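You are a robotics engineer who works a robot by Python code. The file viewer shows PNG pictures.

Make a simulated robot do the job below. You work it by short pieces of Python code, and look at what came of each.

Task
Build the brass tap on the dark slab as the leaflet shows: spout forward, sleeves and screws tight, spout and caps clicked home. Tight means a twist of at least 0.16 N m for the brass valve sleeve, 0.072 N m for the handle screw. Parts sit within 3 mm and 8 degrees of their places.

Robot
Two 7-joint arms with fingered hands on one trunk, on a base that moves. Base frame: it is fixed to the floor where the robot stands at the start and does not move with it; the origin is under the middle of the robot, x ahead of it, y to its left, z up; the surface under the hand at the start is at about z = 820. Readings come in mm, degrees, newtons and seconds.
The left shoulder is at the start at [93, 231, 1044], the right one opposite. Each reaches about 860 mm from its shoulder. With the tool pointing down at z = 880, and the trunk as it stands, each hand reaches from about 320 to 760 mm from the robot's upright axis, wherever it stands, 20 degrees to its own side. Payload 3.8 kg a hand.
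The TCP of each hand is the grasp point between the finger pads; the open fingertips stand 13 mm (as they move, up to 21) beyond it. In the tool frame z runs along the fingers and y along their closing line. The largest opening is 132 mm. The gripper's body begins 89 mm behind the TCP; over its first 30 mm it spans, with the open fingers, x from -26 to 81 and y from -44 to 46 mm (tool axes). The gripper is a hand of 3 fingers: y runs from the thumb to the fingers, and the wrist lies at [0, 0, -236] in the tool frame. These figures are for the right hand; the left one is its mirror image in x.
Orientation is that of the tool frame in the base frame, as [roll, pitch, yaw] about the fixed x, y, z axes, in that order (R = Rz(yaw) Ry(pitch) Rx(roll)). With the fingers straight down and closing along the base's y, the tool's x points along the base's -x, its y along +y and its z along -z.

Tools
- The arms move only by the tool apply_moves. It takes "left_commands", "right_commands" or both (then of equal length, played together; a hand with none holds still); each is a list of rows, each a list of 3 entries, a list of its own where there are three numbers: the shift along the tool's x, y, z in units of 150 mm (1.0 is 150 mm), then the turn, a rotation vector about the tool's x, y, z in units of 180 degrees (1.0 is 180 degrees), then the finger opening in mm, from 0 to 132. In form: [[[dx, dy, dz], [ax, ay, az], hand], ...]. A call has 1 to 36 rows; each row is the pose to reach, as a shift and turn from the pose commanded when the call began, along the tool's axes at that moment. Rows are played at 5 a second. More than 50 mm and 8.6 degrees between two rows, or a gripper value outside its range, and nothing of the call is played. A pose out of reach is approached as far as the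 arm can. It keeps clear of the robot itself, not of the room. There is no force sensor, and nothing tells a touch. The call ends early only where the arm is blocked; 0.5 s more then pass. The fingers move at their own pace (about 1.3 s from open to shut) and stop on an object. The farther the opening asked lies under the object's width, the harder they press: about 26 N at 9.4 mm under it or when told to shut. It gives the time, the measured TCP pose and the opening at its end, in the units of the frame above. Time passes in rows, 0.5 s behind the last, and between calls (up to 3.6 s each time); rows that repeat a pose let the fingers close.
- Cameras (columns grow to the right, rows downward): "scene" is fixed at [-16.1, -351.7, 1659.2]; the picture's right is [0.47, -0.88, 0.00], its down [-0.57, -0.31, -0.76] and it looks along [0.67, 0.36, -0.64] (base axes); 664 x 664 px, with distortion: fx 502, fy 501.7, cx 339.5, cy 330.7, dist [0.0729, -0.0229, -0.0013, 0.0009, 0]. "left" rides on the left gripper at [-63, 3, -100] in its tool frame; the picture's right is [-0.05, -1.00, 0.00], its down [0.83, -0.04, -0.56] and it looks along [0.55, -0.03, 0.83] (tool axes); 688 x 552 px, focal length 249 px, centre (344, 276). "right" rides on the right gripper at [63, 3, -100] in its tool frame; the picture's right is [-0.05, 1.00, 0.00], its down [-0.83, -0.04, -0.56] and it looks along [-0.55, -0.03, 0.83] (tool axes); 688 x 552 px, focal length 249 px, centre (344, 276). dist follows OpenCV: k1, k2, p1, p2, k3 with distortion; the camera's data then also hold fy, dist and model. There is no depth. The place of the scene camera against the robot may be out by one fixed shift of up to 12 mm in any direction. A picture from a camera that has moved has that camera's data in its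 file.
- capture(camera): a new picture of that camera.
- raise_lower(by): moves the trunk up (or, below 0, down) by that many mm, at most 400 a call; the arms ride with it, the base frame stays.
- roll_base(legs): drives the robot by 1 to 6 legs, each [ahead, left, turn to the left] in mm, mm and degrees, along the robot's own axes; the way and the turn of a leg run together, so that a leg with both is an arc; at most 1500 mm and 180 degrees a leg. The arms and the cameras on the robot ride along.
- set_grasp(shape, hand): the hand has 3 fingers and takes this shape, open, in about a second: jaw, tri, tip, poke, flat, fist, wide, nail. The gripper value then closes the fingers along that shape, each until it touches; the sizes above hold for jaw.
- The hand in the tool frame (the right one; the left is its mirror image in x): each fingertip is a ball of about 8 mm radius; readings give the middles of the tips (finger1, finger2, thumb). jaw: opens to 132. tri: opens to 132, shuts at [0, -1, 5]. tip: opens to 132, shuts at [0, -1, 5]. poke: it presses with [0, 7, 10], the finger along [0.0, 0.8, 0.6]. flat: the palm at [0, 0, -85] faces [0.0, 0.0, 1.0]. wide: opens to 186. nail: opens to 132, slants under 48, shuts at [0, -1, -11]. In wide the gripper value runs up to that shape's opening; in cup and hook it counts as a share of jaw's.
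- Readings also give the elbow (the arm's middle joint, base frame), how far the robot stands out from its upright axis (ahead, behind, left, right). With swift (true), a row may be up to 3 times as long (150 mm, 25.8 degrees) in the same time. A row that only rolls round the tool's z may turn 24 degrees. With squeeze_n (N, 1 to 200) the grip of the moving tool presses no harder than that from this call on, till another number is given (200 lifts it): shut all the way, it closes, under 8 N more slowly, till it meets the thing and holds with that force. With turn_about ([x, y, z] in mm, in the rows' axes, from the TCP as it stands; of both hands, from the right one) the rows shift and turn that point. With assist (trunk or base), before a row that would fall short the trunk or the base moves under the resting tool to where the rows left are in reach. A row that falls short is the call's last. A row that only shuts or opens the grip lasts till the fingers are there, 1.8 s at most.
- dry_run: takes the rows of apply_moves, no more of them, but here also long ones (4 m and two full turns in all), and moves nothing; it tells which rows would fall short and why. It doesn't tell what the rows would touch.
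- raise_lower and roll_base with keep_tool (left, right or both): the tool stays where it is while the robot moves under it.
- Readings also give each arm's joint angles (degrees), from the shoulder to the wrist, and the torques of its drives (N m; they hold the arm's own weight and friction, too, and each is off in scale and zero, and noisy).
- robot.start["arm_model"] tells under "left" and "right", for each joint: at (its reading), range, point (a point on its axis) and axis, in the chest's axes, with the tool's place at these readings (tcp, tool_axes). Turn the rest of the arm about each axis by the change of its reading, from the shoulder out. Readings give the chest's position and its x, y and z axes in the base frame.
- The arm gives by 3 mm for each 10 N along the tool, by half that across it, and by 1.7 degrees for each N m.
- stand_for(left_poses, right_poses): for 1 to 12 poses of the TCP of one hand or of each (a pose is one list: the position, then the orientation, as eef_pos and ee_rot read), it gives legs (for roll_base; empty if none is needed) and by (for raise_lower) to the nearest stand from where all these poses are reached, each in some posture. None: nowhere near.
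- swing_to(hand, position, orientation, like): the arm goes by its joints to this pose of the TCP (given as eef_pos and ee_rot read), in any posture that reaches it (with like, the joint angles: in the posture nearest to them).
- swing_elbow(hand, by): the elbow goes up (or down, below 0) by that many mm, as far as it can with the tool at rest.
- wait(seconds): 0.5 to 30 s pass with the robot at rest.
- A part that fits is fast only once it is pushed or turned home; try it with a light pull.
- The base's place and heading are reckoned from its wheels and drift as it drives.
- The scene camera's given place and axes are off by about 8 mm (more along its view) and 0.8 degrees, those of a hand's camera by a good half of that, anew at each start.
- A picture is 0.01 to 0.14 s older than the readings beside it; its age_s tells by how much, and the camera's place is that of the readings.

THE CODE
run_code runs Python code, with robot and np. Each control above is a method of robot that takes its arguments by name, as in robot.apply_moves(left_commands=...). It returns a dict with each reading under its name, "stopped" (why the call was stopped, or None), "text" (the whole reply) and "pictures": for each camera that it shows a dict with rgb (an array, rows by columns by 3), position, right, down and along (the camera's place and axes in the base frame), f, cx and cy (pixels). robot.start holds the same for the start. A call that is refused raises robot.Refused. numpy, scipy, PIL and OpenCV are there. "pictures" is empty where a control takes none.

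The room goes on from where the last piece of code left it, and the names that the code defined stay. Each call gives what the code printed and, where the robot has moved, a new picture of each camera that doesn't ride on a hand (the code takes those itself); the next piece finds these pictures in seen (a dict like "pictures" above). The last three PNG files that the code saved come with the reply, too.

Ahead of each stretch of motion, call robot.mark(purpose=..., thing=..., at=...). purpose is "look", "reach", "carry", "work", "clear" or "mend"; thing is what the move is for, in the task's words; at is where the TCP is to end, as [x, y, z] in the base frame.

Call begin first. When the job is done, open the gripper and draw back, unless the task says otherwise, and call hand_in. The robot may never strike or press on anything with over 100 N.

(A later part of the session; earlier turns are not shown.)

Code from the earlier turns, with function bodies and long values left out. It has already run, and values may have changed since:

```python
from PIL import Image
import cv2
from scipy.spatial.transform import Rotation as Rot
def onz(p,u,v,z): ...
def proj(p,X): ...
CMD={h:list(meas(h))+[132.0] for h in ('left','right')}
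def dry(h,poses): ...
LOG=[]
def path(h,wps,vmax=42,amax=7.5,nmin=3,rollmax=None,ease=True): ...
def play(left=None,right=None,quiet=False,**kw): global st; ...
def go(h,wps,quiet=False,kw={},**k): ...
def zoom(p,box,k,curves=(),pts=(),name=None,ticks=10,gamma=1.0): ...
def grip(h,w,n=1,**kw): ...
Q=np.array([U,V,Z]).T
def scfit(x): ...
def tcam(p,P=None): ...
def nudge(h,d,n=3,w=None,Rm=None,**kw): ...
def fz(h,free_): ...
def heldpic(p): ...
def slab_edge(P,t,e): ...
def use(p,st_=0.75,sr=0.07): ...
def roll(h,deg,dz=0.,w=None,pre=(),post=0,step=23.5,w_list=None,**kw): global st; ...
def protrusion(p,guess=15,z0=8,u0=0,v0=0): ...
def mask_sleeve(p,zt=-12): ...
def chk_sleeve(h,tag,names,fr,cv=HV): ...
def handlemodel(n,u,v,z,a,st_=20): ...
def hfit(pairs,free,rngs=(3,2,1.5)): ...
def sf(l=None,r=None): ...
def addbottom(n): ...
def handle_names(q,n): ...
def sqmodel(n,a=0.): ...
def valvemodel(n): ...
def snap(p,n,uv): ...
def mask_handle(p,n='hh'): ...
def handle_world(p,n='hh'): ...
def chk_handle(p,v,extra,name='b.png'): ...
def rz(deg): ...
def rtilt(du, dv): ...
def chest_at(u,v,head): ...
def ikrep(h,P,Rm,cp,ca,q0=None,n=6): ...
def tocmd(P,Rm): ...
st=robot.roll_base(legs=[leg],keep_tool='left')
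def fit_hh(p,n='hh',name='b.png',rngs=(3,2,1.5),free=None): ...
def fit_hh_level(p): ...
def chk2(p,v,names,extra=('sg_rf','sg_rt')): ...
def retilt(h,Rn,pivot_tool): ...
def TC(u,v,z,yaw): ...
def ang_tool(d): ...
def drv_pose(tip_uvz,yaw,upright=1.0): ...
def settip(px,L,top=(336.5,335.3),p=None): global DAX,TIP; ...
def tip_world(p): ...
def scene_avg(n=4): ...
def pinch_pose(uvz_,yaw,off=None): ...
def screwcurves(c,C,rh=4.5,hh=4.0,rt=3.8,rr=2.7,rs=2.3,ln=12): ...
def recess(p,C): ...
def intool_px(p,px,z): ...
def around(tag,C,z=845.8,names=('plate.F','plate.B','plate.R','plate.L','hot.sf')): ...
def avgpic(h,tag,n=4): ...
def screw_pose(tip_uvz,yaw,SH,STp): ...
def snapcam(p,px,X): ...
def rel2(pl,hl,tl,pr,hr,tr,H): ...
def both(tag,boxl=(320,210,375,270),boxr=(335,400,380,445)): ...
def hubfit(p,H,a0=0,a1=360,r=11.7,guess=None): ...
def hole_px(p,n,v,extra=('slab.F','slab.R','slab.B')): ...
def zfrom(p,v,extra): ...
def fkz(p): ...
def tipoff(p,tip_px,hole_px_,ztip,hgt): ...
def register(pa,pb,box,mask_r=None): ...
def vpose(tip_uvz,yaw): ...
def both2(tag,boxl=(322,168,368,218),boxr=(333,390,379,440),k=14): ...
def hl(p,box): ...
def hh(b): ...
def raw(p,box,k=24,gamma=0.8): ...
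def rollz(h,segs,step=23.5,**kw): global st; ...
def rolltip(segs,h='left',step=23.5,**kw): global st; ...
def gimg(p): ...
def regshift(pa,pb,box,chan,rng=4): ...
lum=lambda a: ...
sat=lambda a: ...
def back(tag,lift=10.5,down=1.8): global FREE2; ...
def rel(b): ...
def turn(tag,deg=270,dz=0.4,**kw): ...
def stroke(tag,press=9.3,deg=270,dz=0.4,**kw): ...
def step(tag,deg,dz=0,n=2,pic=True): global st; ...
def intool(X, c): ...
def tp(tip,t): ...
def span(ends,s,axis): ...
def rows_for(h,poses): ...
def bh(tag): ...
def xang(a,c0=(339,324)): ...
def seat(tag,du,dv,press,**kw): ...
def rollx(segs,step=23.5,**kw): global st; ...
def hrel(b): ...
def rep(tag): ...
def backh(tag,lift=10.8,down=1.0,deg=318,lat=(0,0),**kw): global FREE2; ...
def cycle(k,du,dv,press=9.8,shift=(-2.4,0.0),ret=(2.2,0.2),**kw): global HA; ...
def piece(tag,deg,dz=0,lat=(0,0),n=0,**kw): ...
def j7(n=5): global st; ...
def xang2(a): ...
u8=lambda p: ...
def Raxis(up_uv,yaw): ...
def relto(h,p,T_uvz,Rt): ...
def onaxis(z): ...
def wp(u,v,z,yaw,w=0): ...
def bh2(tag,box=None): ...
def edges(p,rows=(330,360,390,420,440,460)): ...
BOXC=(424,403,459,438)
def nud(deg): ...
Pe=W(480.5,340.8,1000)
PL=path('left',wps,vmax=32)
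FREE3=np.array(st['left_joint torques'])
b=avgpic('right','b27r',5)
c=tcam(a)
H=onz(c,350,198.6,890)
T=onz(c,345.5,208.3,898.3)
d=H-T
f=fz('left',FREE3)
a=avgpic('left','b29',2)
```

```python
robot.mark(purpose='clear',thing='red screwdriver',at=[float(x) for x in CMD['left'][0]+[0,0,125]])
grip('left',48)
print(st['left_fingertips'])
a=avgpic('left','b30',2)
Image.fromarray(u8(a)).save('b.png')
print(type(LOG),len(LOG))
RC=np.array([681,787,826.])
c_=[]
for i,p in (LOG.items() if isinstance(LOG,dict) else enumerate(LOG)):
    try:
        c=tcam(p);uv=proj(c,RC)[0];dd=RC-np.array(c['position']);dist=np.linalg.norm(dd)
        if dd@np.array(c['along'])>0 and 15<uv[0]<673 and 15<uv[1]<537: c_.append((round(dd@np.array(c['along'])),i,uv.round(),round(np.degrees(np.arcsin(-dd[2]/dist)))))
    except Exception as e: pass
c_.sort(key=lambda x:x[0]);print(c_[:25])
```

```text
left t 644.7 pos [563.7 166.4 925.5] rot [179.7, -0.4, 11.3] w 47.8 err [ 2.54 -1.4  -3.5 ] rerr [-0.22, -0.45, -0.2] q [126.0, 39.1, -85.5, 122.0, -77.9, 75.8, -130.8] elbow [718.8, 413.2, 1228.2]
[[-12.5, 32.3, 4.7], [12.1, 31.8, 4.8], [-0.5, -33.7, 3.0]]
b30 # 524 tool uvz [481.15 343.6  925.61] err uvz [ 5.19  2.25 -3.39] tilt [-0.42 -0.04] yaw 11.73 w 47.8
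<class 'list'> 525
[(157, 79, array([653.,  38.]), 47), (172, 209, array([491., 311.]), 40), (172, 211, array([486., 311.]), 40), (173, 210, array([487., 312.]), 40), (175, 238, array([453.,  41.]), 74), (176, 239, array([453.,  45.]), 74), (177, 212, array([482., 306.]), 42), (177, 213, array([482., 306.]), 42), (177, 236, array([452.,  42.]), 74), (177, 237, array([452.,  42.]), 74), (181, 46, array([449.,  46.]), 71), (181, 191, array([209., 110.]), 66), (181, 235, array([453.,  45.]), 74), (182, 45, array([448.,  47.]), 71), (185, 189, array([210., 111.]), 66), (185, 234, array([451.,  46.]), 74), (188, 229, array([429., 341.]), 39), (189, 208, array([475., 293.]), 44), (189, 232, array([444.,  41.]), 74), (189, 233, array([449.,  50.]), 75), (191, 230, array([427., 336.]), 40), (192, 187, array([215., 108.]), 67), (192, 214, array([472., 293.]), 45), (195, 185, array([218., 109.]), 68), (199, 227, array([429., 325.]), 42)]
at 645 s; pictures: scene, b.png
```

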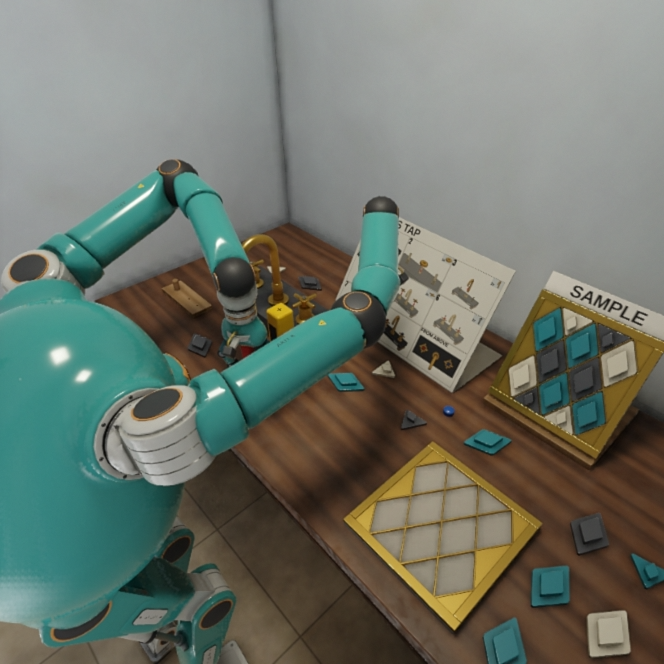

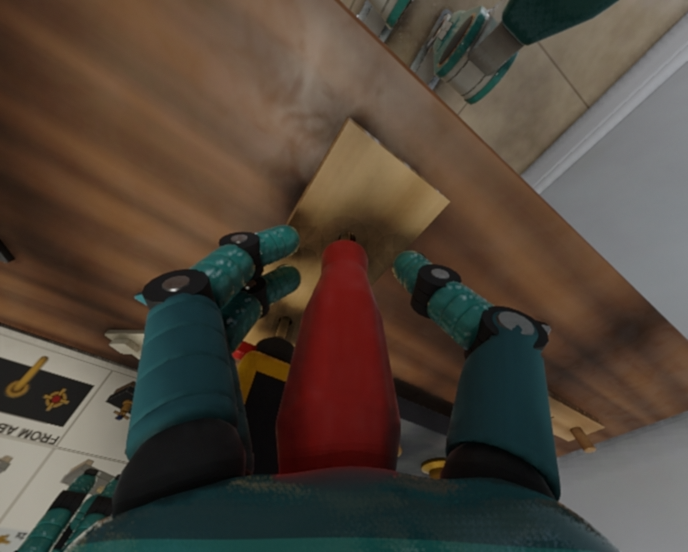

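```python
ims=[]
for i in (79,209,211,238,191,229):
    p=LOG[i];c=tcam(p);uv=proj(c,RC)[0]
    ims.append(zoom(p,(uv[0]-25,uv[1]-25,int(uv[0]-25)+50,int(uv[1]-25)+50),10,gamma=0.7))
Image.fromarray(np.vstack([np.hstack(ims[:3]),np.hstack(ims[3:])])).save('a.png')
BC=np.array([775,40,826.]);c_=[]
for i,p in enumerate(LOG):
    try:
        c=tcam(p);uv=proj(c,BC)[0];dd=BC-np.array(c['position']);dist=np.linalg.norm(dd)
        if dd@np.array(c['along'])>0 and 15<uv[0]<673 and 15<uv[1]<537: c_.append((round(dd@np.array(c['along'])),i,uv.round(),round(np.degrees(np.arcsin(-dd[2]/dist)))))
    except Exception as e: pass
c_.sort(key=lambda x:x[0]);print(c_[:12])
zoom(b,(0,0,330,420),3,gamma=0.9,name='b.png');
```

```text
[(178, 3, array([670., 129.]), 42), (213, 162, array([114., 377.]), 26), (222, 163, array([122., 368.]), 27), (229, 11, array([522., 191.]), 53), (242, 140, array([274., 455.]), 21), (256, 138, array([276., 435.]), 24), (266, 141, array([276., 422.]), 26), (303, 121, array([307., 376.]), 35), (305, 193, array([167., 193.]), 53), (306, 14, array([394., 179.]), 74), (306, 179, array([167., 193.]), 53), (307, 35, array([393., 179.]), 74)]
at 645 s; pictures: a.png, b.png
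```

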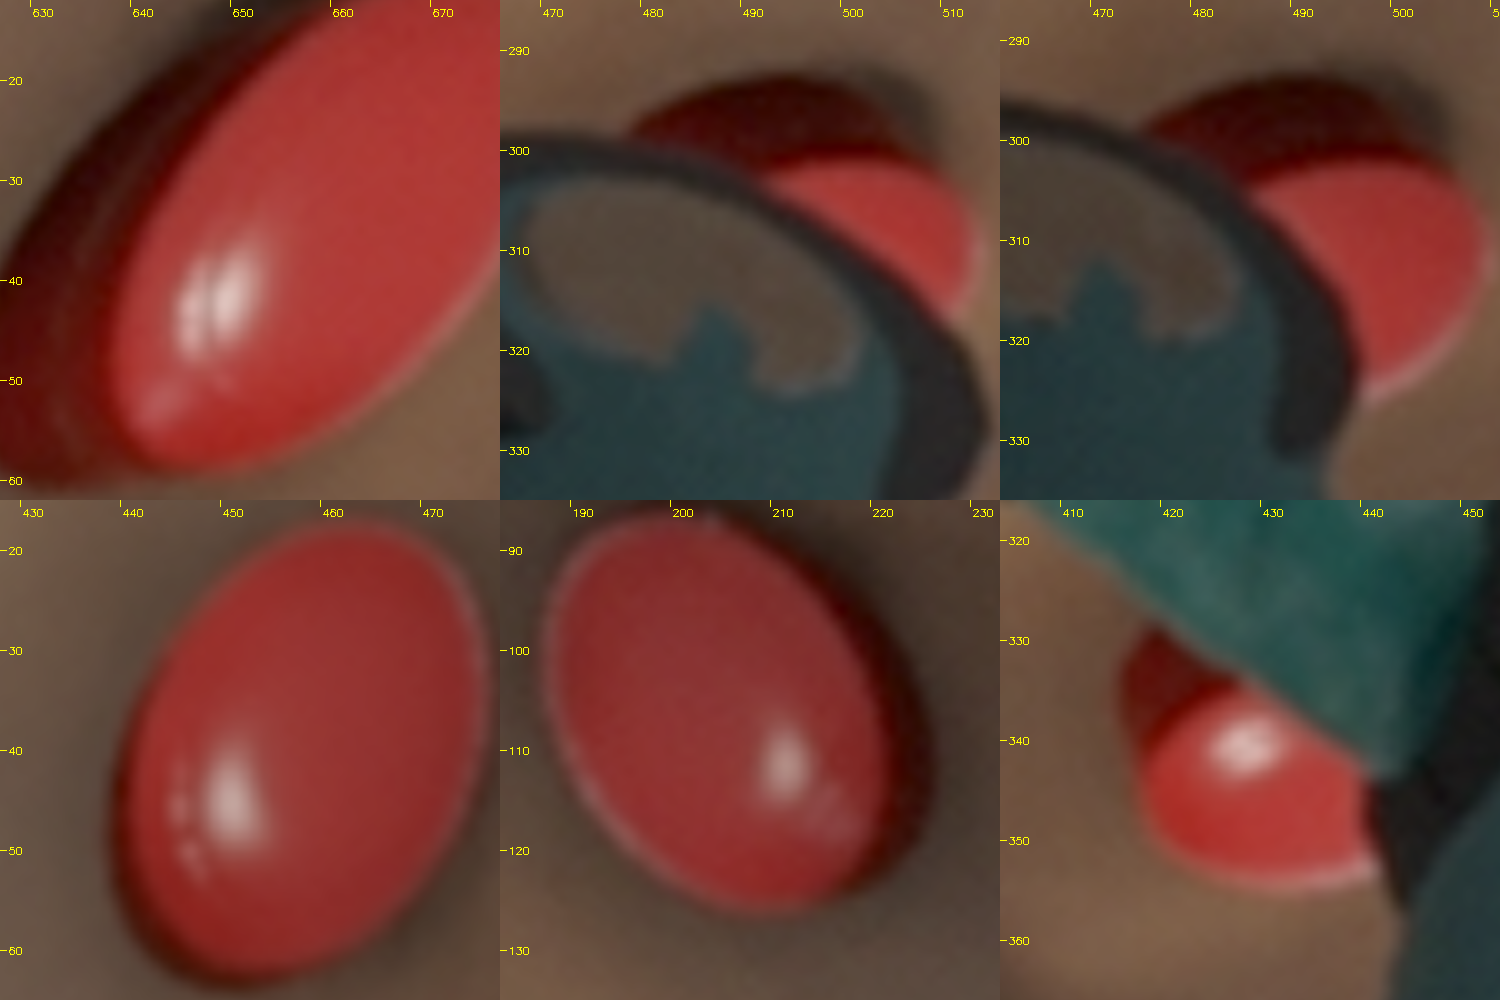

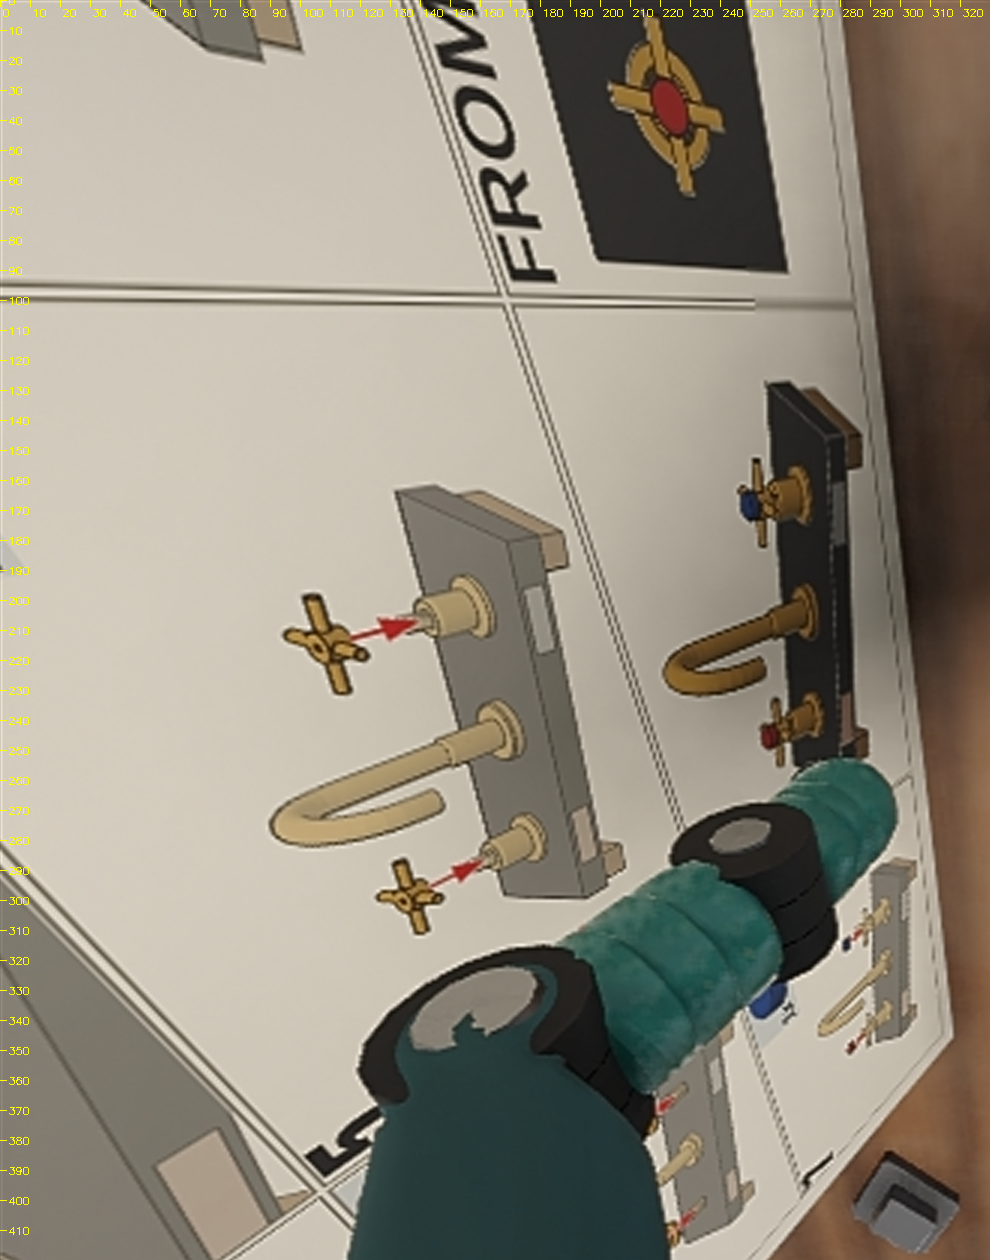

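```python
def redmask(p):
    im=np.asarray(p['rgb']).astype(float);return (im[...,0]>1.9*im[...,1])&(im[...,0]>1.9*im[...,2])&(im[...,0]>35)
def capoverlay(p,C,r,h,half=32,k=8,c=None):
    c=c or tcam(p);uv=proj(c,np.array([C[0],C[1],C[2]+h/2]))[0];t=np.linspace(0,2*np.pi,60)
    cs=[proj(c,np.c_[C[0]+r*np.cos(t),C[1]+r*np.sin(t),np.full(60,C[2]+z)]) for z in (0,h)]
    return zoom(p,(uv[0]-half,uv[1]-half,int(uv[0]-half)+2*half,int(uv[1]-half)+2*half),k,curves=[cs[0][:0],cs[0],cs[1]],gamma=0.7)
ims=[capoverlay(LOG[i],(681,787,820.5),10.3,9) for i in (79,209,211,238,191,229)]
Image.fromarray(np.vstack([np.hstack(ims[:3]),np.hstack(ims[3:])])).save('a.png')
ims=[capoverlay(LOG[i],(775,40,820.5),10.3,9) for i in (3,162,163,11,140,138)]
Image.fromarray(np.vstack([np.hstack(ims[:3]),np.hstack(ims[3:])])).save('b.png')
```

```text
at 645 s; pictures: a.png, b.png
```

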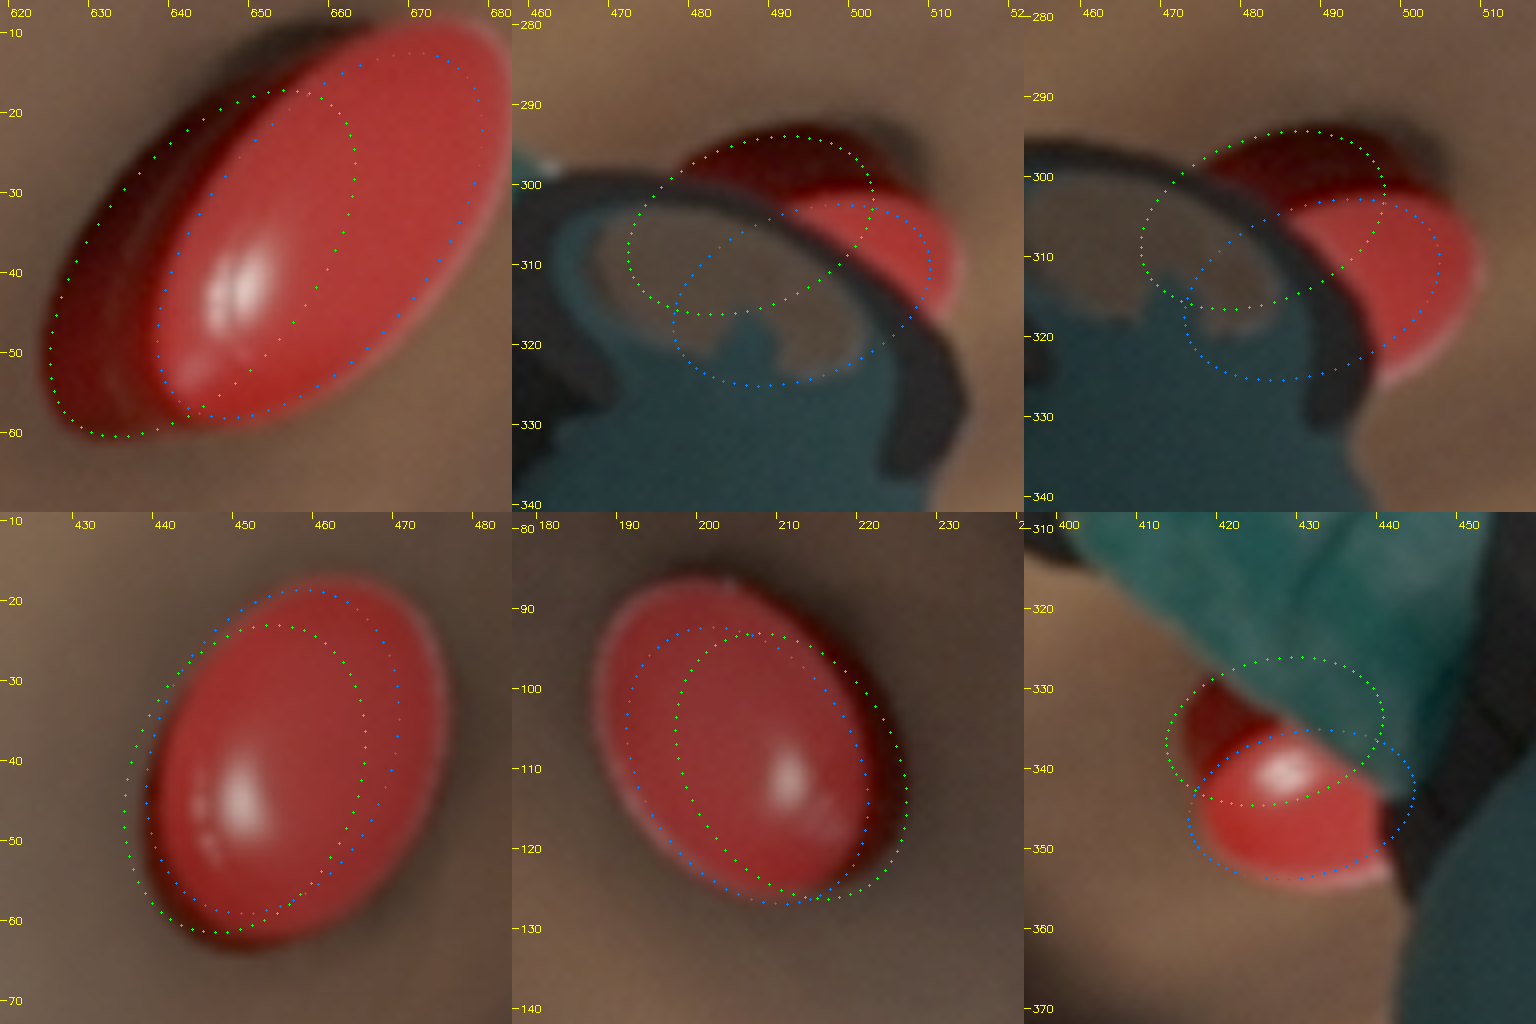

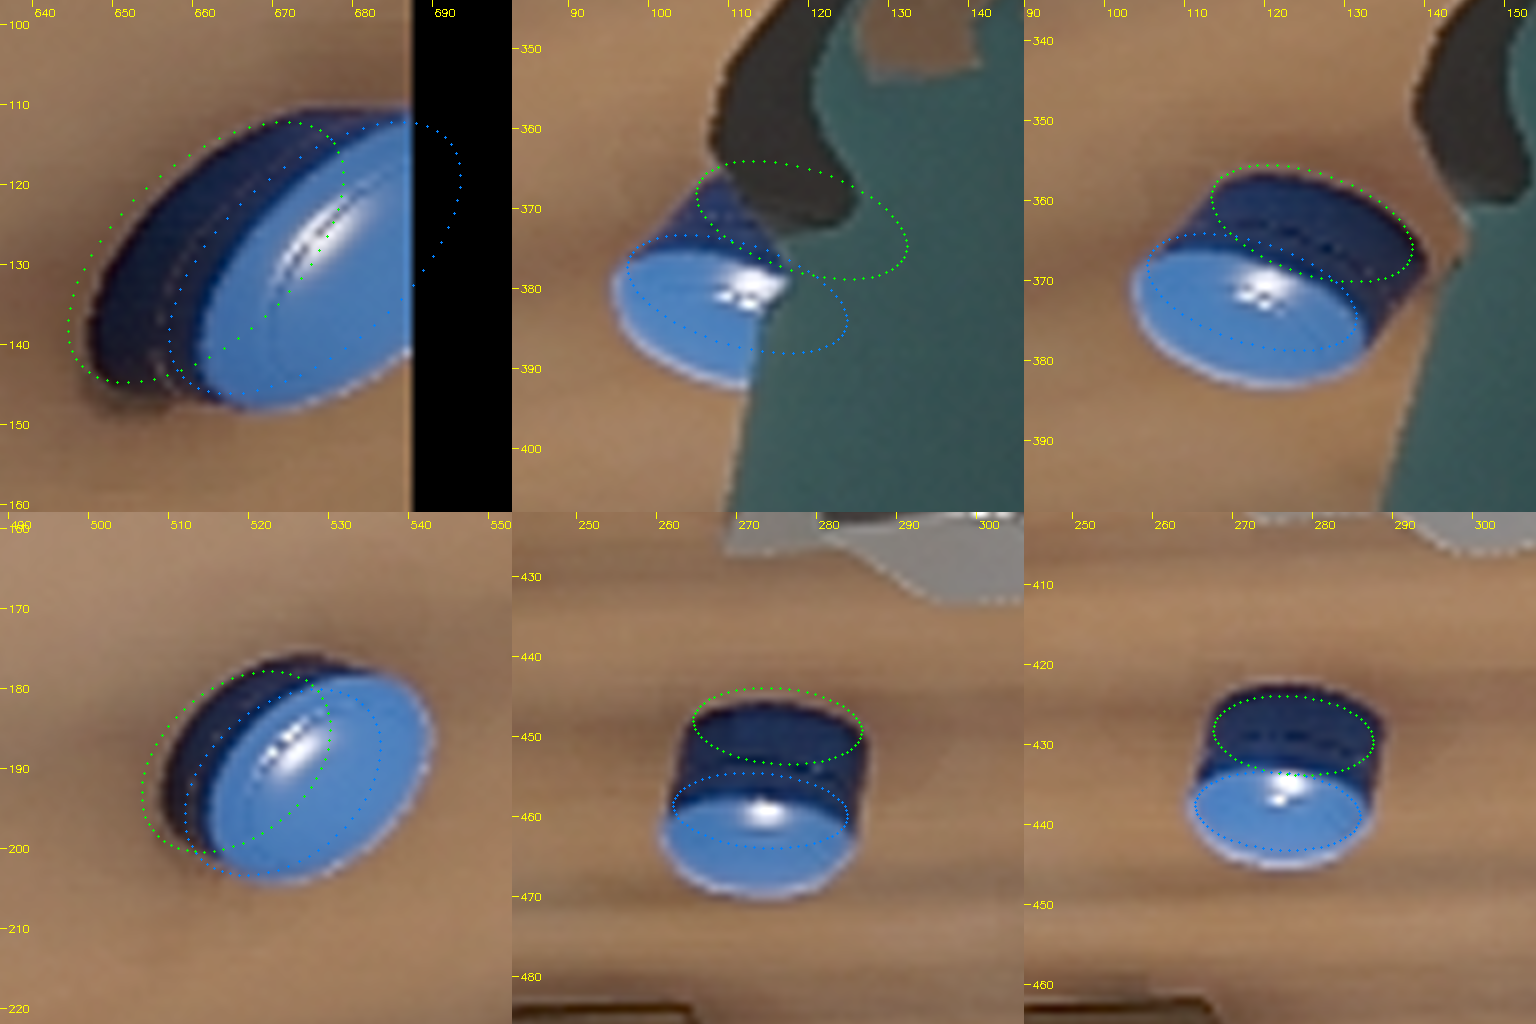

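```python
def topview(p,u0,u1,v0,v1,z,k=3):
    c=tcam(p);uu,vv=np.meshgrid(np.arange(u1,u0,-1/k),np.arange(v1,v0,-1/k),indexing='ij')
    X=np.c_[uu.ravel(),vv.ravel(),np.full(uu.size,z)];uv=proj(c,X).reshape(*uu.shape,2).astype(np.float32)
    im=cv2.remap((np.clip(np.asarray(p['rgb'])/255.,0,1)**0.8*255).astype(np.uint8),uv[...,0],uv[...,1],cv2.INTER_CUBIC)
    for u in range(-(-u0//25)*25,u1,25): cv2.putText(im,str(u),(2,int((u1-u)*k)+4),0,0.4,(255,255,0),1)
    for v in range(-(-v0//25)*25,v1,25): cv2.putText(im,str(v),(int((v1-v)*k)-10,12),0,0.4,(255,255,0),1)
    return im
Image.fromarray(np.hstack([topview(LOG[14],650,910,-100,170,821),topview(LOG[488],550,810,680,950,821)])).save('a.png')
cp,ca=np.array(st['chest position']),np.array(st['chest axes'])
for yaw in (251,):
    print('L',yaw,ikrep('left',*TC(682,787.5,833,yaw),cp,ca))
for yaw in (161,200,251,290,341):
    print('R cap',yaw,ikrep('right',*TC(775,40,833,yaw),cp,ca),'cold',ikrep('right',*TC(715,448,960,yaw),cp,ca)[:1])
```

```text
L 251 []
R cap 161 [([89, 59, -63, 65, 85, -87, -65], [487, -61, 1086]), ([95, 60, -75, 65, 92, -82, -65], [489, -60, 1110])] cold [([118, 16, -69, 52, 91, -97, -29], [540, 202, 1160])]
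R cap 200 [([88, 58, -60, 65, 83, -89, -104], [487, -60, 1080]), ([94, 60, -72, 65, 91, -83, -104], [489, -61, 1105])] cold [([118, 16, -69, 52, 91, -97, -68], [540, 202, 1160])]
R cap 251 [([90, 59, -64, 65, 85, -87, -155], [487, -61, 1088]), ([93, 60, -72, 65, 90, -83, -155], [489, -61, 1104])] cold [([119, 17, -70, 52, 92, -96, -119], [540, 202, 1162])]
R cap 290 [] cold [([118, 16, -69, 52, 91, -97, -158], [541, 202, 1159])]
R cap 341 [] cold []
at 645 s; pictures: a.png
```

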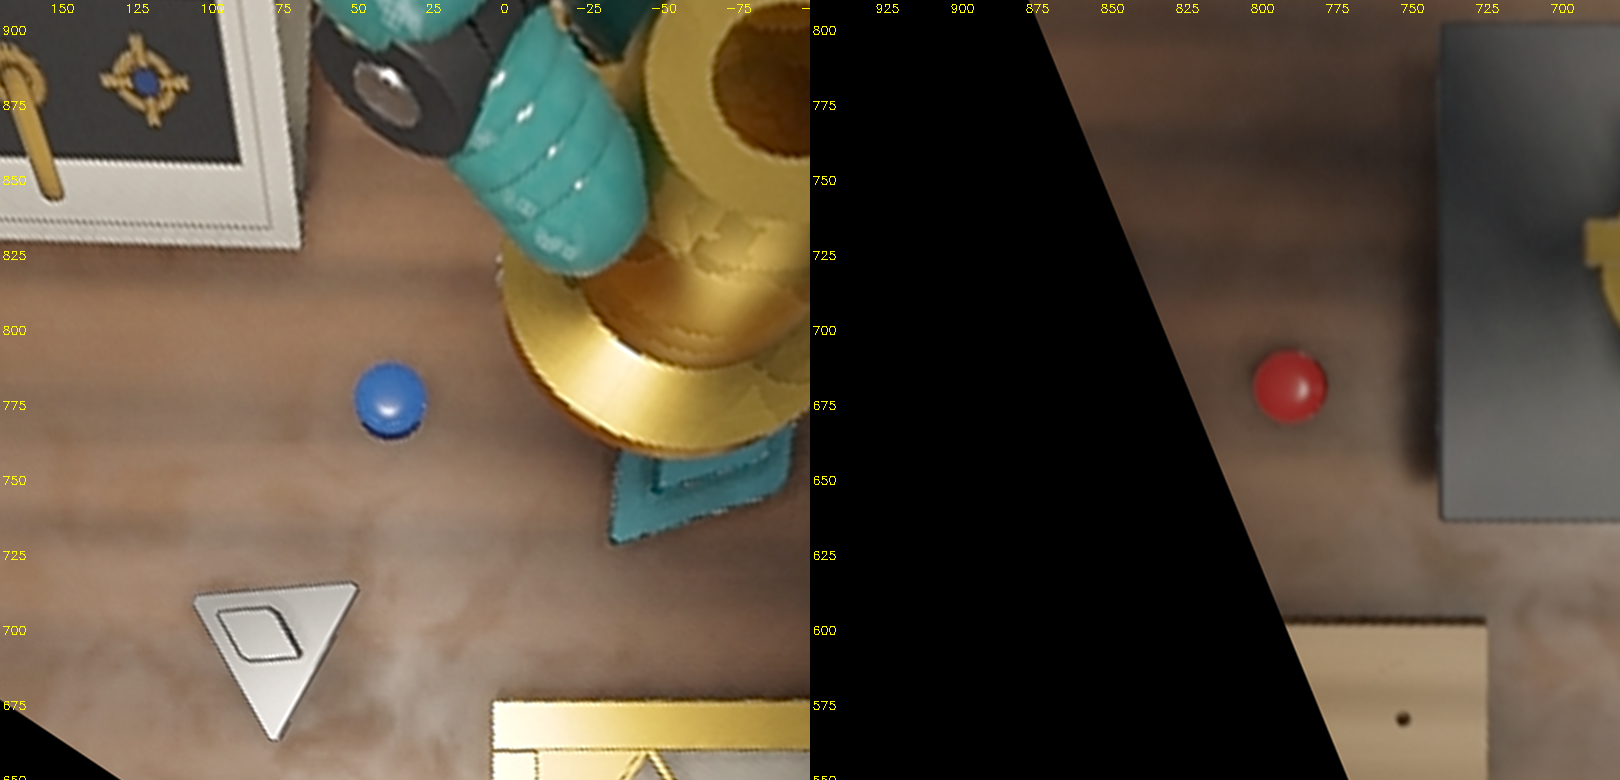

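```python
def pl(u,v,z,yaw):
    P,Rm=TC(u,v,z,yaw);return [float(x) for x in P]+[float(x) for x in Rot.from_matrix(Rm).as_euler('xyz',degrees=True)]
r=robot.stand_for(left_poses=[pl(682,788,831,251),pl(715,670,945,251),pl(715,670,1000,251)],right_poses=[pl(775,40,831,200),pl(715,448,945,200),pl(715,448,1000,200)])
print(r['text'])
for dz in (0,-30,-60,-90,-120):
    print(dz,ikrep('left',*TC(682,788,830,251),cp+[0,0,dz],ca)[:1],ikrep('left',*TC(715,670,1000,251),cp+[0,0,dz],ca)[:1],ikrep('right',*TC(715,448,1000,200),cp+[0,0,dz],ca)[:1])
print(cp,ca,st['trunk travel left (down, up)'])
for i in (79,209,238,191):
    p=LOG[i];print(i,{k:v for k,v in p.items() if k not in('rgb','f32','T0')})
```

```text
legs: [[75.0, 75.0, 0.0]]
by: 0.0
0 [] [] [([122, 16, -68, 49, 93, -100, -70], [536, 208, 1183])]
-30 [] [] [([125, 16, -67, 45, 94, -102, -72], [531, 216, 1170])]
-60 [] [] [([129, 15, -67, 40, 95, -105, -74], [523, 227, 1157])]
-90 [] [] [([132, 12, -65, 33, 94, -108, -78], [513, 242, 1143])]
-120 [] [] [([137, 8, -63, 20, 91, -111, -85], [493, 272, 1129])]
[ 293.6  284.1 1116.7] [[ 0.87 -0.32 -0.37]
 [ 0.34  0.94  0.  ]
 [ 0.35 -0.13  0.93]] [-416.0, 66.0]
79 {'position': array([ 714.2,  588.2, 1033. ]), 'right': array([ 0.85, -0.53,  0.  ]), 'down': array([-0.44, -0.71,  0.55]), 'along': array([-0.29, -0.47, -0.83]), 'f': 249.3, 'cx': 344.0, 'cy': 276.0, 'age_s': 0.039, 'hand': 'left', 'tag': 'near sleeve1', 'tcp': array([681.5, 534.5, 933.8]), 'R': array([[-0.57, -0.82,  0.  ],
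       [-0.82,  0.57,  0.  ],
       [-0.  , -0.  , -1.  ]]), 'tips': array([[-11.7,  37.3,   4.9],
       [ 12.2,  37. ,   5.5],
       [ -0.2, -37.7,   4.1]]), 'base': array([267.9, 297.1, -20.1]), 'width': 57.6, 'cmd': (array([681.41, 535.32, 930.  ]), array([[-0.57, -0.82, -0.  ],
       [-0.82,  0.57,  0.  ],
       [ 0.  ,  0.  , -1.  ]])), 'q': array([110.1, 117.9, -89.9, 139.7, -78.5,  78.7,  29.2]), 'chest': (array([ 292.6,  288.9, 1123.2]), array([[ 0.88, -0.32, -0.36],
       [ 0.34,  0.94,  0.  ],
       [ 0.34, -0.12,  0.93]])), 'stand': 'SA', 'id': 79, 'mask': array([[0, 0, 0, ..., 0, 0, 0],
       [0, 0, 0, ..., 0, 0, 0],
       [0, 0, 0, ..., 0, 0, 0],
       ...,
       [1, 1, 1, ..., 1, 1, 1],
       [1, 1, 1, ..., 1, 1, 1],
       [1, 1, 1, ..., 1, 1, 1]], dtype=uint8)}
209 {'position': array([758.8, 567.2, 947.8]), 'right': array([ 0.88,  0.48, -0.  ]), 'down': array([ 0.4 , -0.73,  0.56]), 'along': array([ 0.27, -0.49, -0.83]), 'f': 249.3, 'cx': 344.0, 'cy': 276.0, 'age_s': 0.048, 'hand': 'left', 'tag': 'around sc1', 'tcp': array([789.7, 512.8, 848. ]), 'R': array([[ 0.43, -0.9 ,  0.  ],
       [-0.9 , -0.43,  0.  ],
       [ 0.  , -0.  , -1.  ]]), 'tips': array([[-12.3,  16.4,   4.9],
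       [ 12. ,  16.6,   6.3],
       [  0.6, -17.2,   4.1]]), 'base': array([268.9, 294.5, -19.7]), 'width': 15.9, 'cmd': (array([790.3 , 512.42, 848.37]), array([[ 0.43, -0.9 , -0.  ],
       [-0.9 , -0.43, -0.  ],
       [-0.  ,  0.  , -1.  ]])), 'q': array([ 114. ,   98.7, -108.9,  116.9,  -83.9,   65.2,   83.9]), 'chest': (array([ 294.3,  284.2, 1117.7]), array([[ 0.87, -0.32, -0.37],
       [ 0.34,  0.94,  0.  ],
       [ 0.35, -0.13,  0.93]])), 'stand': 'SC', 'id': 209, 'mask': array([[0, 0, 0, ..., 0, 0, 0],
       [0, 0, 0, ..., 0, 0, 0],
       [0, 0, 0, ..., 0, 0, 0],
       ...,
       [1, 1, 1, ..., 1, 1, 1],
       [1, 1, 1, ..., 1, 1, 1],
       [1, 1, 1, ..., 1, 1, 1]], dtype=uint8)}
238 {'position': array([ 877.2,  448.3, 1062.2]), 'right': array([ 0.87,  0.48, -0.1 ]), 'down': array([ 0.45, -0.72,  0.53]), 'along': array([ 0.19, -0.51, -0.84]), 'f': 249.3, 'cx': 344.0, 'cy': 276.0, 'age_s': 0.041, 'hand': 'left', 'tag': 'L80', 'tcp': array([897.7, 391.6, 962. ]), 'R': array([[ 0.43, -0.9 , -0.1 ],
       [-0.9 , -0.43, -0.02],
       [-0.02,  0.1 , -1.  ]]), 'tips': array([[-12.4,   8.4,   4.8],
       [ 12. ,   5.6,   4.5],
       [ -0.1,  -9.4,   4.4]]), 'base': array([268.9, 294.5, -19.7]), 'width': 0.7, 'cmd': (array([897.07, 391.02, 960.29]), array([[ 0.43, -0.9 , -0.1 ],
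       [-0.9 , -0.43, -0.02],
       [-0.03,  0.1 , -0.99]])), 'q': array([115.4,  72.4, -90.8,  79.2, -68.8,  88.2,  75.6]), 'chest': (array([ 293. ,  285.5, 1120.1]), array([[ 0.88, -0.32, -0.36],
       [ 0.34,  0.94,  0.  ],
       [ 0.34, -0.12,  0.93]])), 'stand': 'SC', 'id': 238}
191 {'position': array([ 946.2,  429.3, 1037.9]), 'right': array([ 0.49, -0.87,  0.01]), 'down': array([-0.73, -0.41,  0.55]), 'along': array([-0.48, -0.27, -0.83]), 'f': 249.3, 'cx': 344.0, 'cy': 276.0, 'age_s': 0.048, 'hand': 'left', 'tag': 'handle2 released', 'tcp': array([892.4, 397.1, 938.1]), 'R': array([[-0.89, -0.45,  0.01],
       [-0.45,  0.89, -0.  ],
       [-0.01, -0.  , -1.  ]]), 'tips': array([[-12.1,  35. ,   4.8],
       [ 11.9,  36.2,   5.5],
       [  0.1, -37.3,   4. ]]), 'base': array([268.9, 294.5, -19.7]), 'width': 55.5, 'cmd': (array([891.73, 398.58, 937.57]), array([[-0.9 , -0.44,  0.  ],
       [-0.44,  0.9 ,  0.  ],
       [-0.  , -0.  , -1.  ]])), 'q': array([109.6,  76. , -84.6,  89. , -78. ,  84.8,  -7.1]), 'chest': (array([ 292.6,  284.6, 1118.9]), array([[ 0.87, -0.32, -0.37],
       [ 0.34,  0.94,  0.  ],
       [ 0.34, -0.13,  0.93]])), 'stand': 'SC', 'id': 191, 'mask': array([[0, 0, 0, ..., 0, 0, 0],
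       [0, 0, 0, ..., 0, 0, 0],
       [0, 0, 0, ..., 0, 0, 0],
       ...,
       [1, 1, 1, ..., 1, 1, 1],
       [1, 1, 1, ..., 1, 1, 1],
       [1, 1, 1, ..., 1, 1, 1]], dtype=uint8)}
at 645 s; pictures: scene
```

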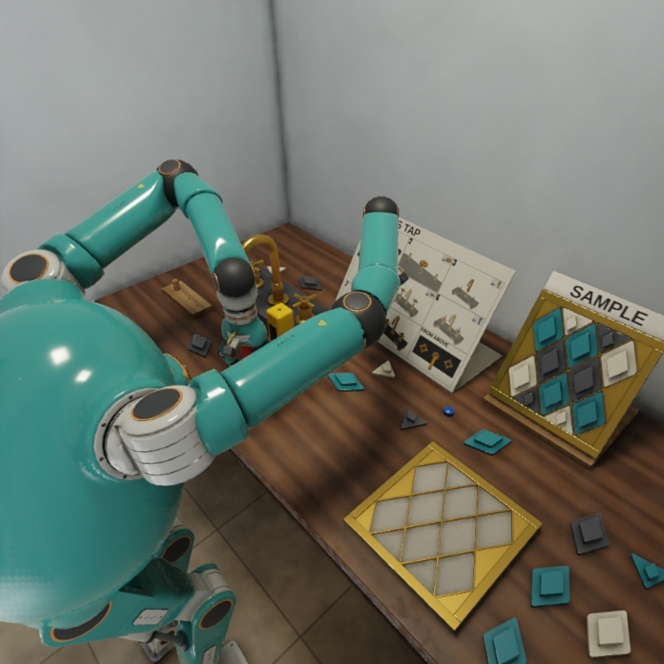

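```python
print(ikrep('left',*TC(682,788,830,251),cp,ca,q0=[110,90,-95,95,-80,75,15]))
P0,R0,_=CMD['left']
wpsL=[(P0+[0,0,112],R0,48),wp(482,372,1065,30,48),wp(505,560,1060,120,46),wp(600,740,1010,205,44),wp(675,788,925,246,42),wp(682,788,862,251,42)]
PL=path('left',wpsL,vmax=42,amax=8.2);print(len(PL))
print(dry('left',PL[::2]+[wp(682,788,828,251,42)]))
```

```text
[([102, 85, -98, 88, -77, 68, 22], [416, 863, 1174]), ([111, 84, -111, 88, -73, 63, 21], [422, 854, 1192])]
34
every row is in reach
left fingertips at the last pose, as now bent (base frame): [[879.0, 538.0, 821.0], [871.0, 515.0, 821.0], [936.0, 505.0, 823.0]]
at 645 s; pictures: scene
```

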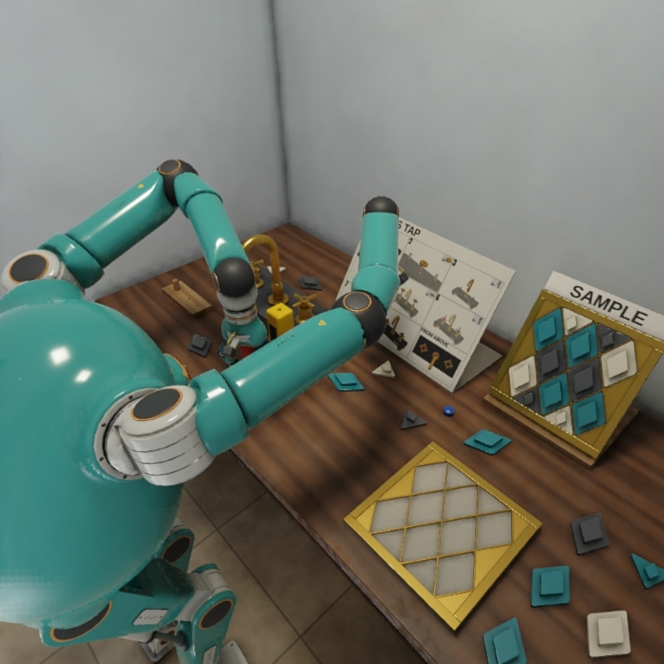

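```python
wpsL=[(P0+[0,0,112],R0,48),wp(480,380,1068,32,48),wp(490,560,1070,112,46),wp(548,722,1035,188,44),wp(650,783,955,238,42),wp(679,786,900,250,42),wp(681,786.5,868,251,42)]
PL=path('left',wpsL,vmax=42,amax=8.2);print(len(PL))
robot.mark(purpose='reach',thing='red cap',at=[float(x) for x in TC(682,788,833,251)[0]])
play(left=PL)
FREE3=np.array(st['left_joint torques'])
a=avgpic('left','c1',3)
Image.fromarray(u8(a)).resize((1376,1104),Image.BICUBIC).save('b.png')
Image.fromarray(capoverlay(a,(682,788,820.5),11.3,10,k=12)).save('a.png')
```

```text
34
left t 652.0 pos [905.4 515.1 865.8] rot [-179.9, 0.0, -109.3] w 41.5 err [ 5.42 -1.61 -2.2 ] rerr [-0.03, -0.09, 0.2] q [117.2, 85.6, -112.3, 87.8, -71.3, 67.4, 20.3] elbow [674.5, 670.9, 1205.8]
c1 # 525 tool uvz [686.71 787.2  864.39] err uvz [ 3.98  5.64 -3.61] tilt [-0.12 -0.11] yaw 251.1 w 41.5
at 652 s; pictures: scene, b.png, a.png
```

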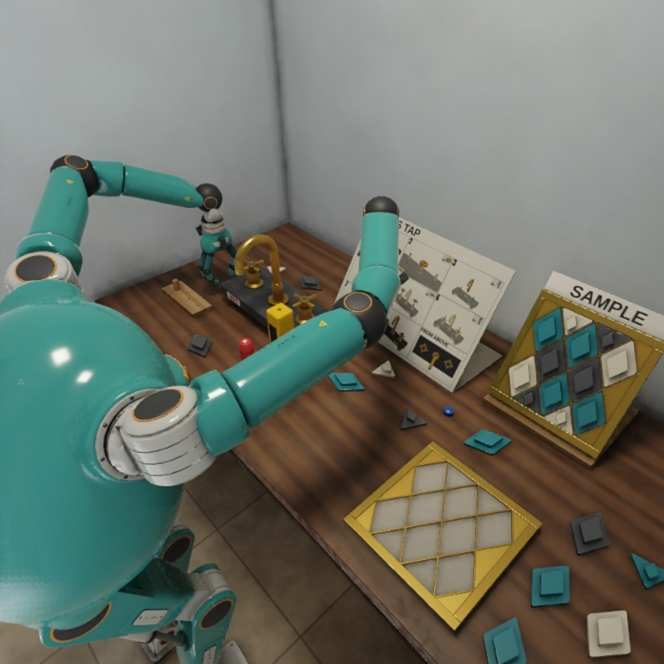

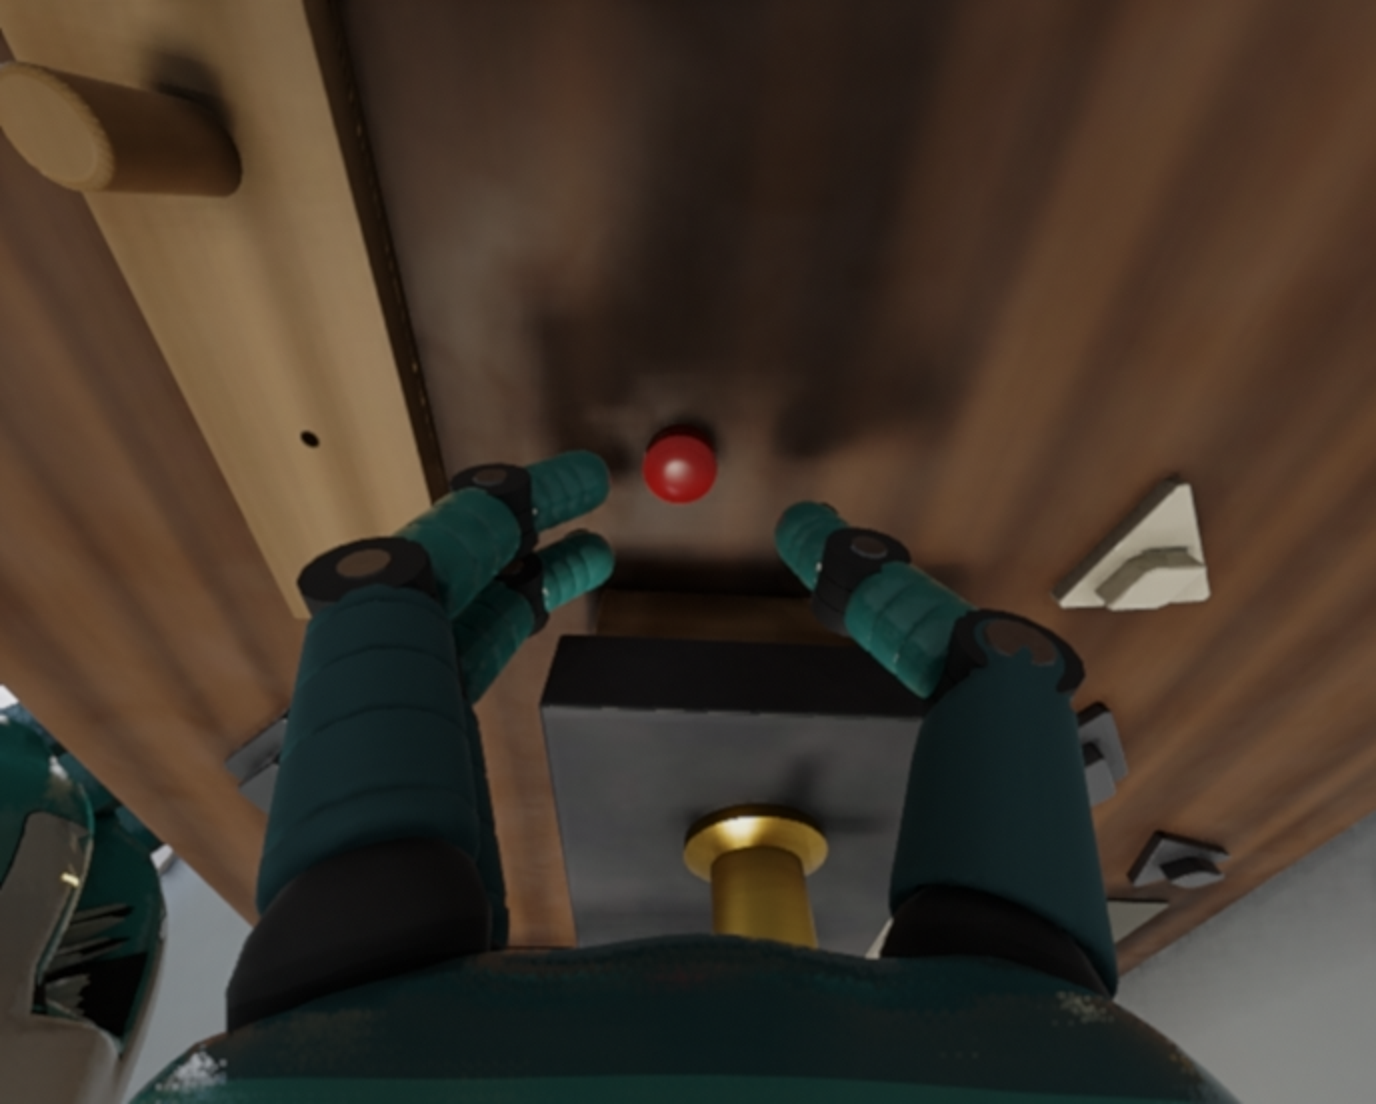

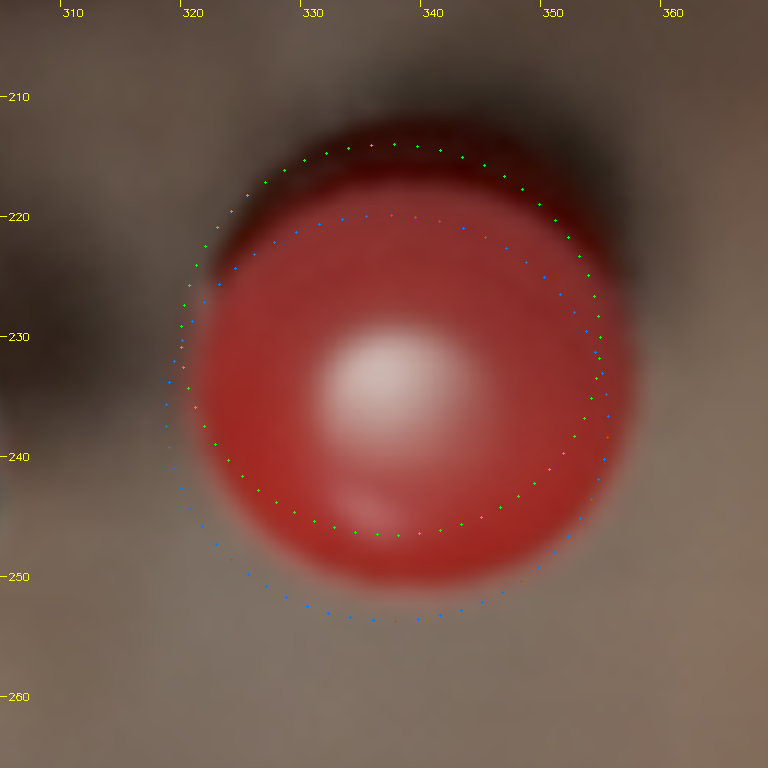

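```python
c=tcam(a);X=onz(c,339.8,234.1,830.5);t=intool(X,c);print(X,t)
P,Rm,w=CMD['left']
d=Rm@np.array([t[0],t[1]-1.7,0]);print(Q.T@d)
go('left',[(P+d+[0,0,-12],Rm,38),(P+d+[0,0,-28],Rm,36)],vmax=12)
print(fz('left',FREE3))
a=avgpic('left','c2',3)
zoom(a,(290,215,400,305),9,gamma=0.7,name='a.png');print(st['left_fingertips'])
```

```text
[683.44 790.35 830.5 ] [-3.08  3.33 33.89]
[-1.6  3.1  0. ]
left t 653.0 pos [903.9 519.3 838.3] rot [-179.9, 0.0, -109.4] w 37.4 err [ 4.42 -0.86 -1.7 ] rerr [-0.03, -0.09, 0.1] q [113.9, 84.8, -112.5, 87.7, -72.0, 63.9, 20.2] elbow [678.7, 669.9, 1196.9]
-0.15751746660240393
c2 # 526 tool uvz [682.45 789.76 837.06] err uvz [ 1.32  5.1  -2.94] tilt [-0.1  -0.04] yaw 251.02 w 37.4
[[-12.0, 26.4, 5.5], [11.9, 25.9, 4.6], [-0.7, -26.9, 3.6]]
at 653 s; pictures: scene, a.png
```

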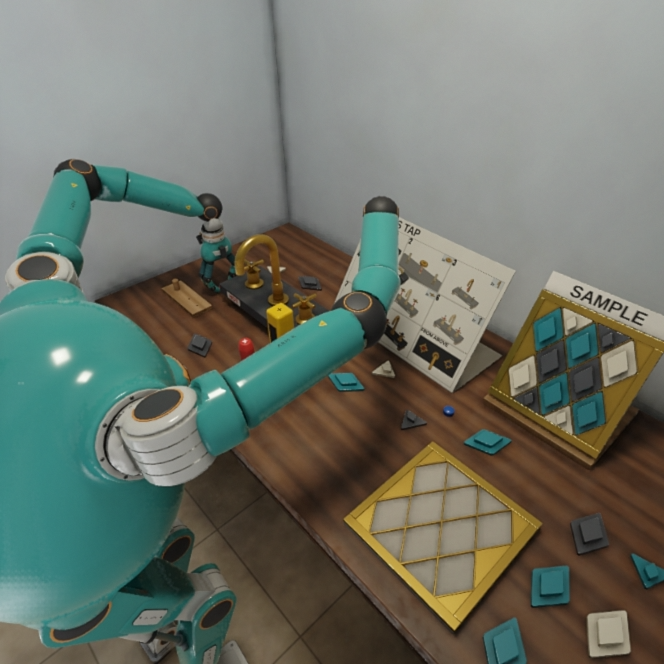

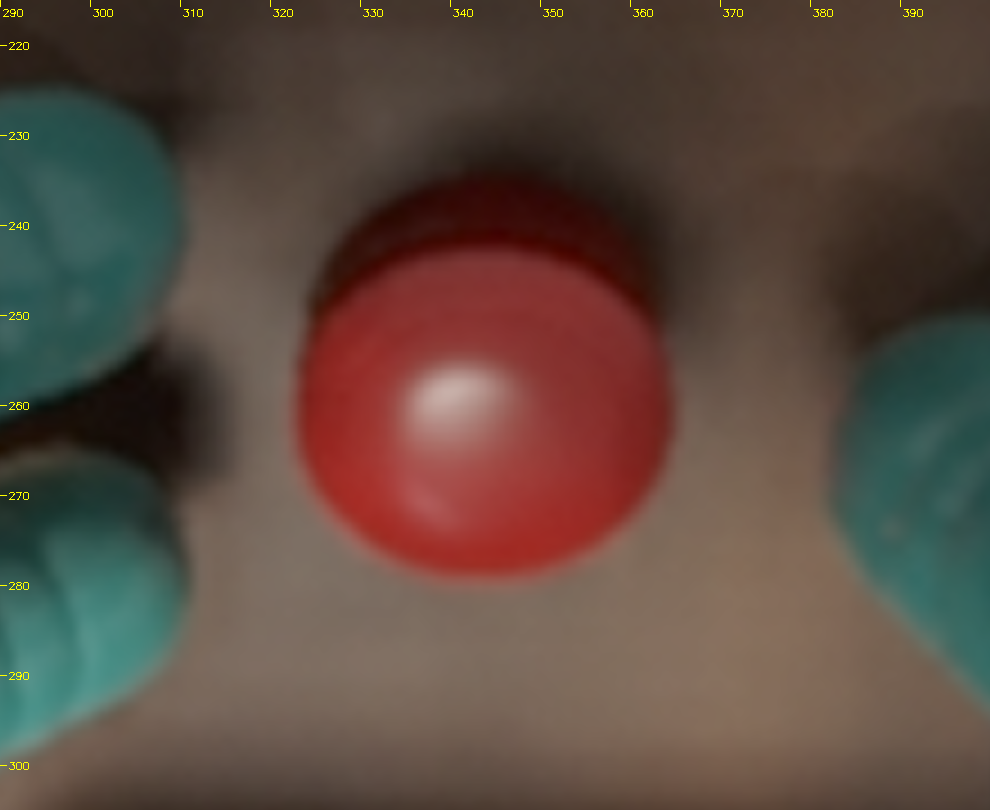

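```python
c=tcam(a);X=0.5*(onz(c,343.8,242.3,830.5)+onz(c,343.8,279.2,830.8));t=intool(X,c);print(X,t,np.linalg.norm(onz(c,322.8,261.5,830.5)-onz(c,364.8,261.5,830.5))/2)
P,Rm,w=CMD['left']
d=Rm@np.array([t[0],t[1]-1.7,0])
nudge('left',Q.T@d+[0,0,-6],n=3)
print(fz('left',FREE3),st['left_fingertips'])
a=avgpic('left','c3',2)
zoom(a,(290,215,400,305),9,gamma=0.7,name='a.png');
```

```text
[681.71 789.75 830.65] [0.01 0.75 6.41] 11.035704213322878
left t 653.9 pos [904.3 518.5 833.5] rot [-179.9, 0.0, -109.4] w 37.3 err [ 3.93 -1.33 -0.5 ] rerr [-0.03, -0.09, 0.1] q [113.3, 84.5, -112.5, 87.4, -72.0, 63.4, 20.1] elbow [679.0, 671.2, 1195.7]
-2.629974824575752 [[-12.0, 26.4, 5.5], [11.9, 26.7, 5.0], [-0.7, -26.9, 3.6]]
c3 # 527 tool uvz [683.52 789.55 834.36] err uvz [1.44 4.91 0.36] tilt [-0.06  0.06] yaw 251.07 w 37.3
at 654 s; pictures: scene, a.png
```

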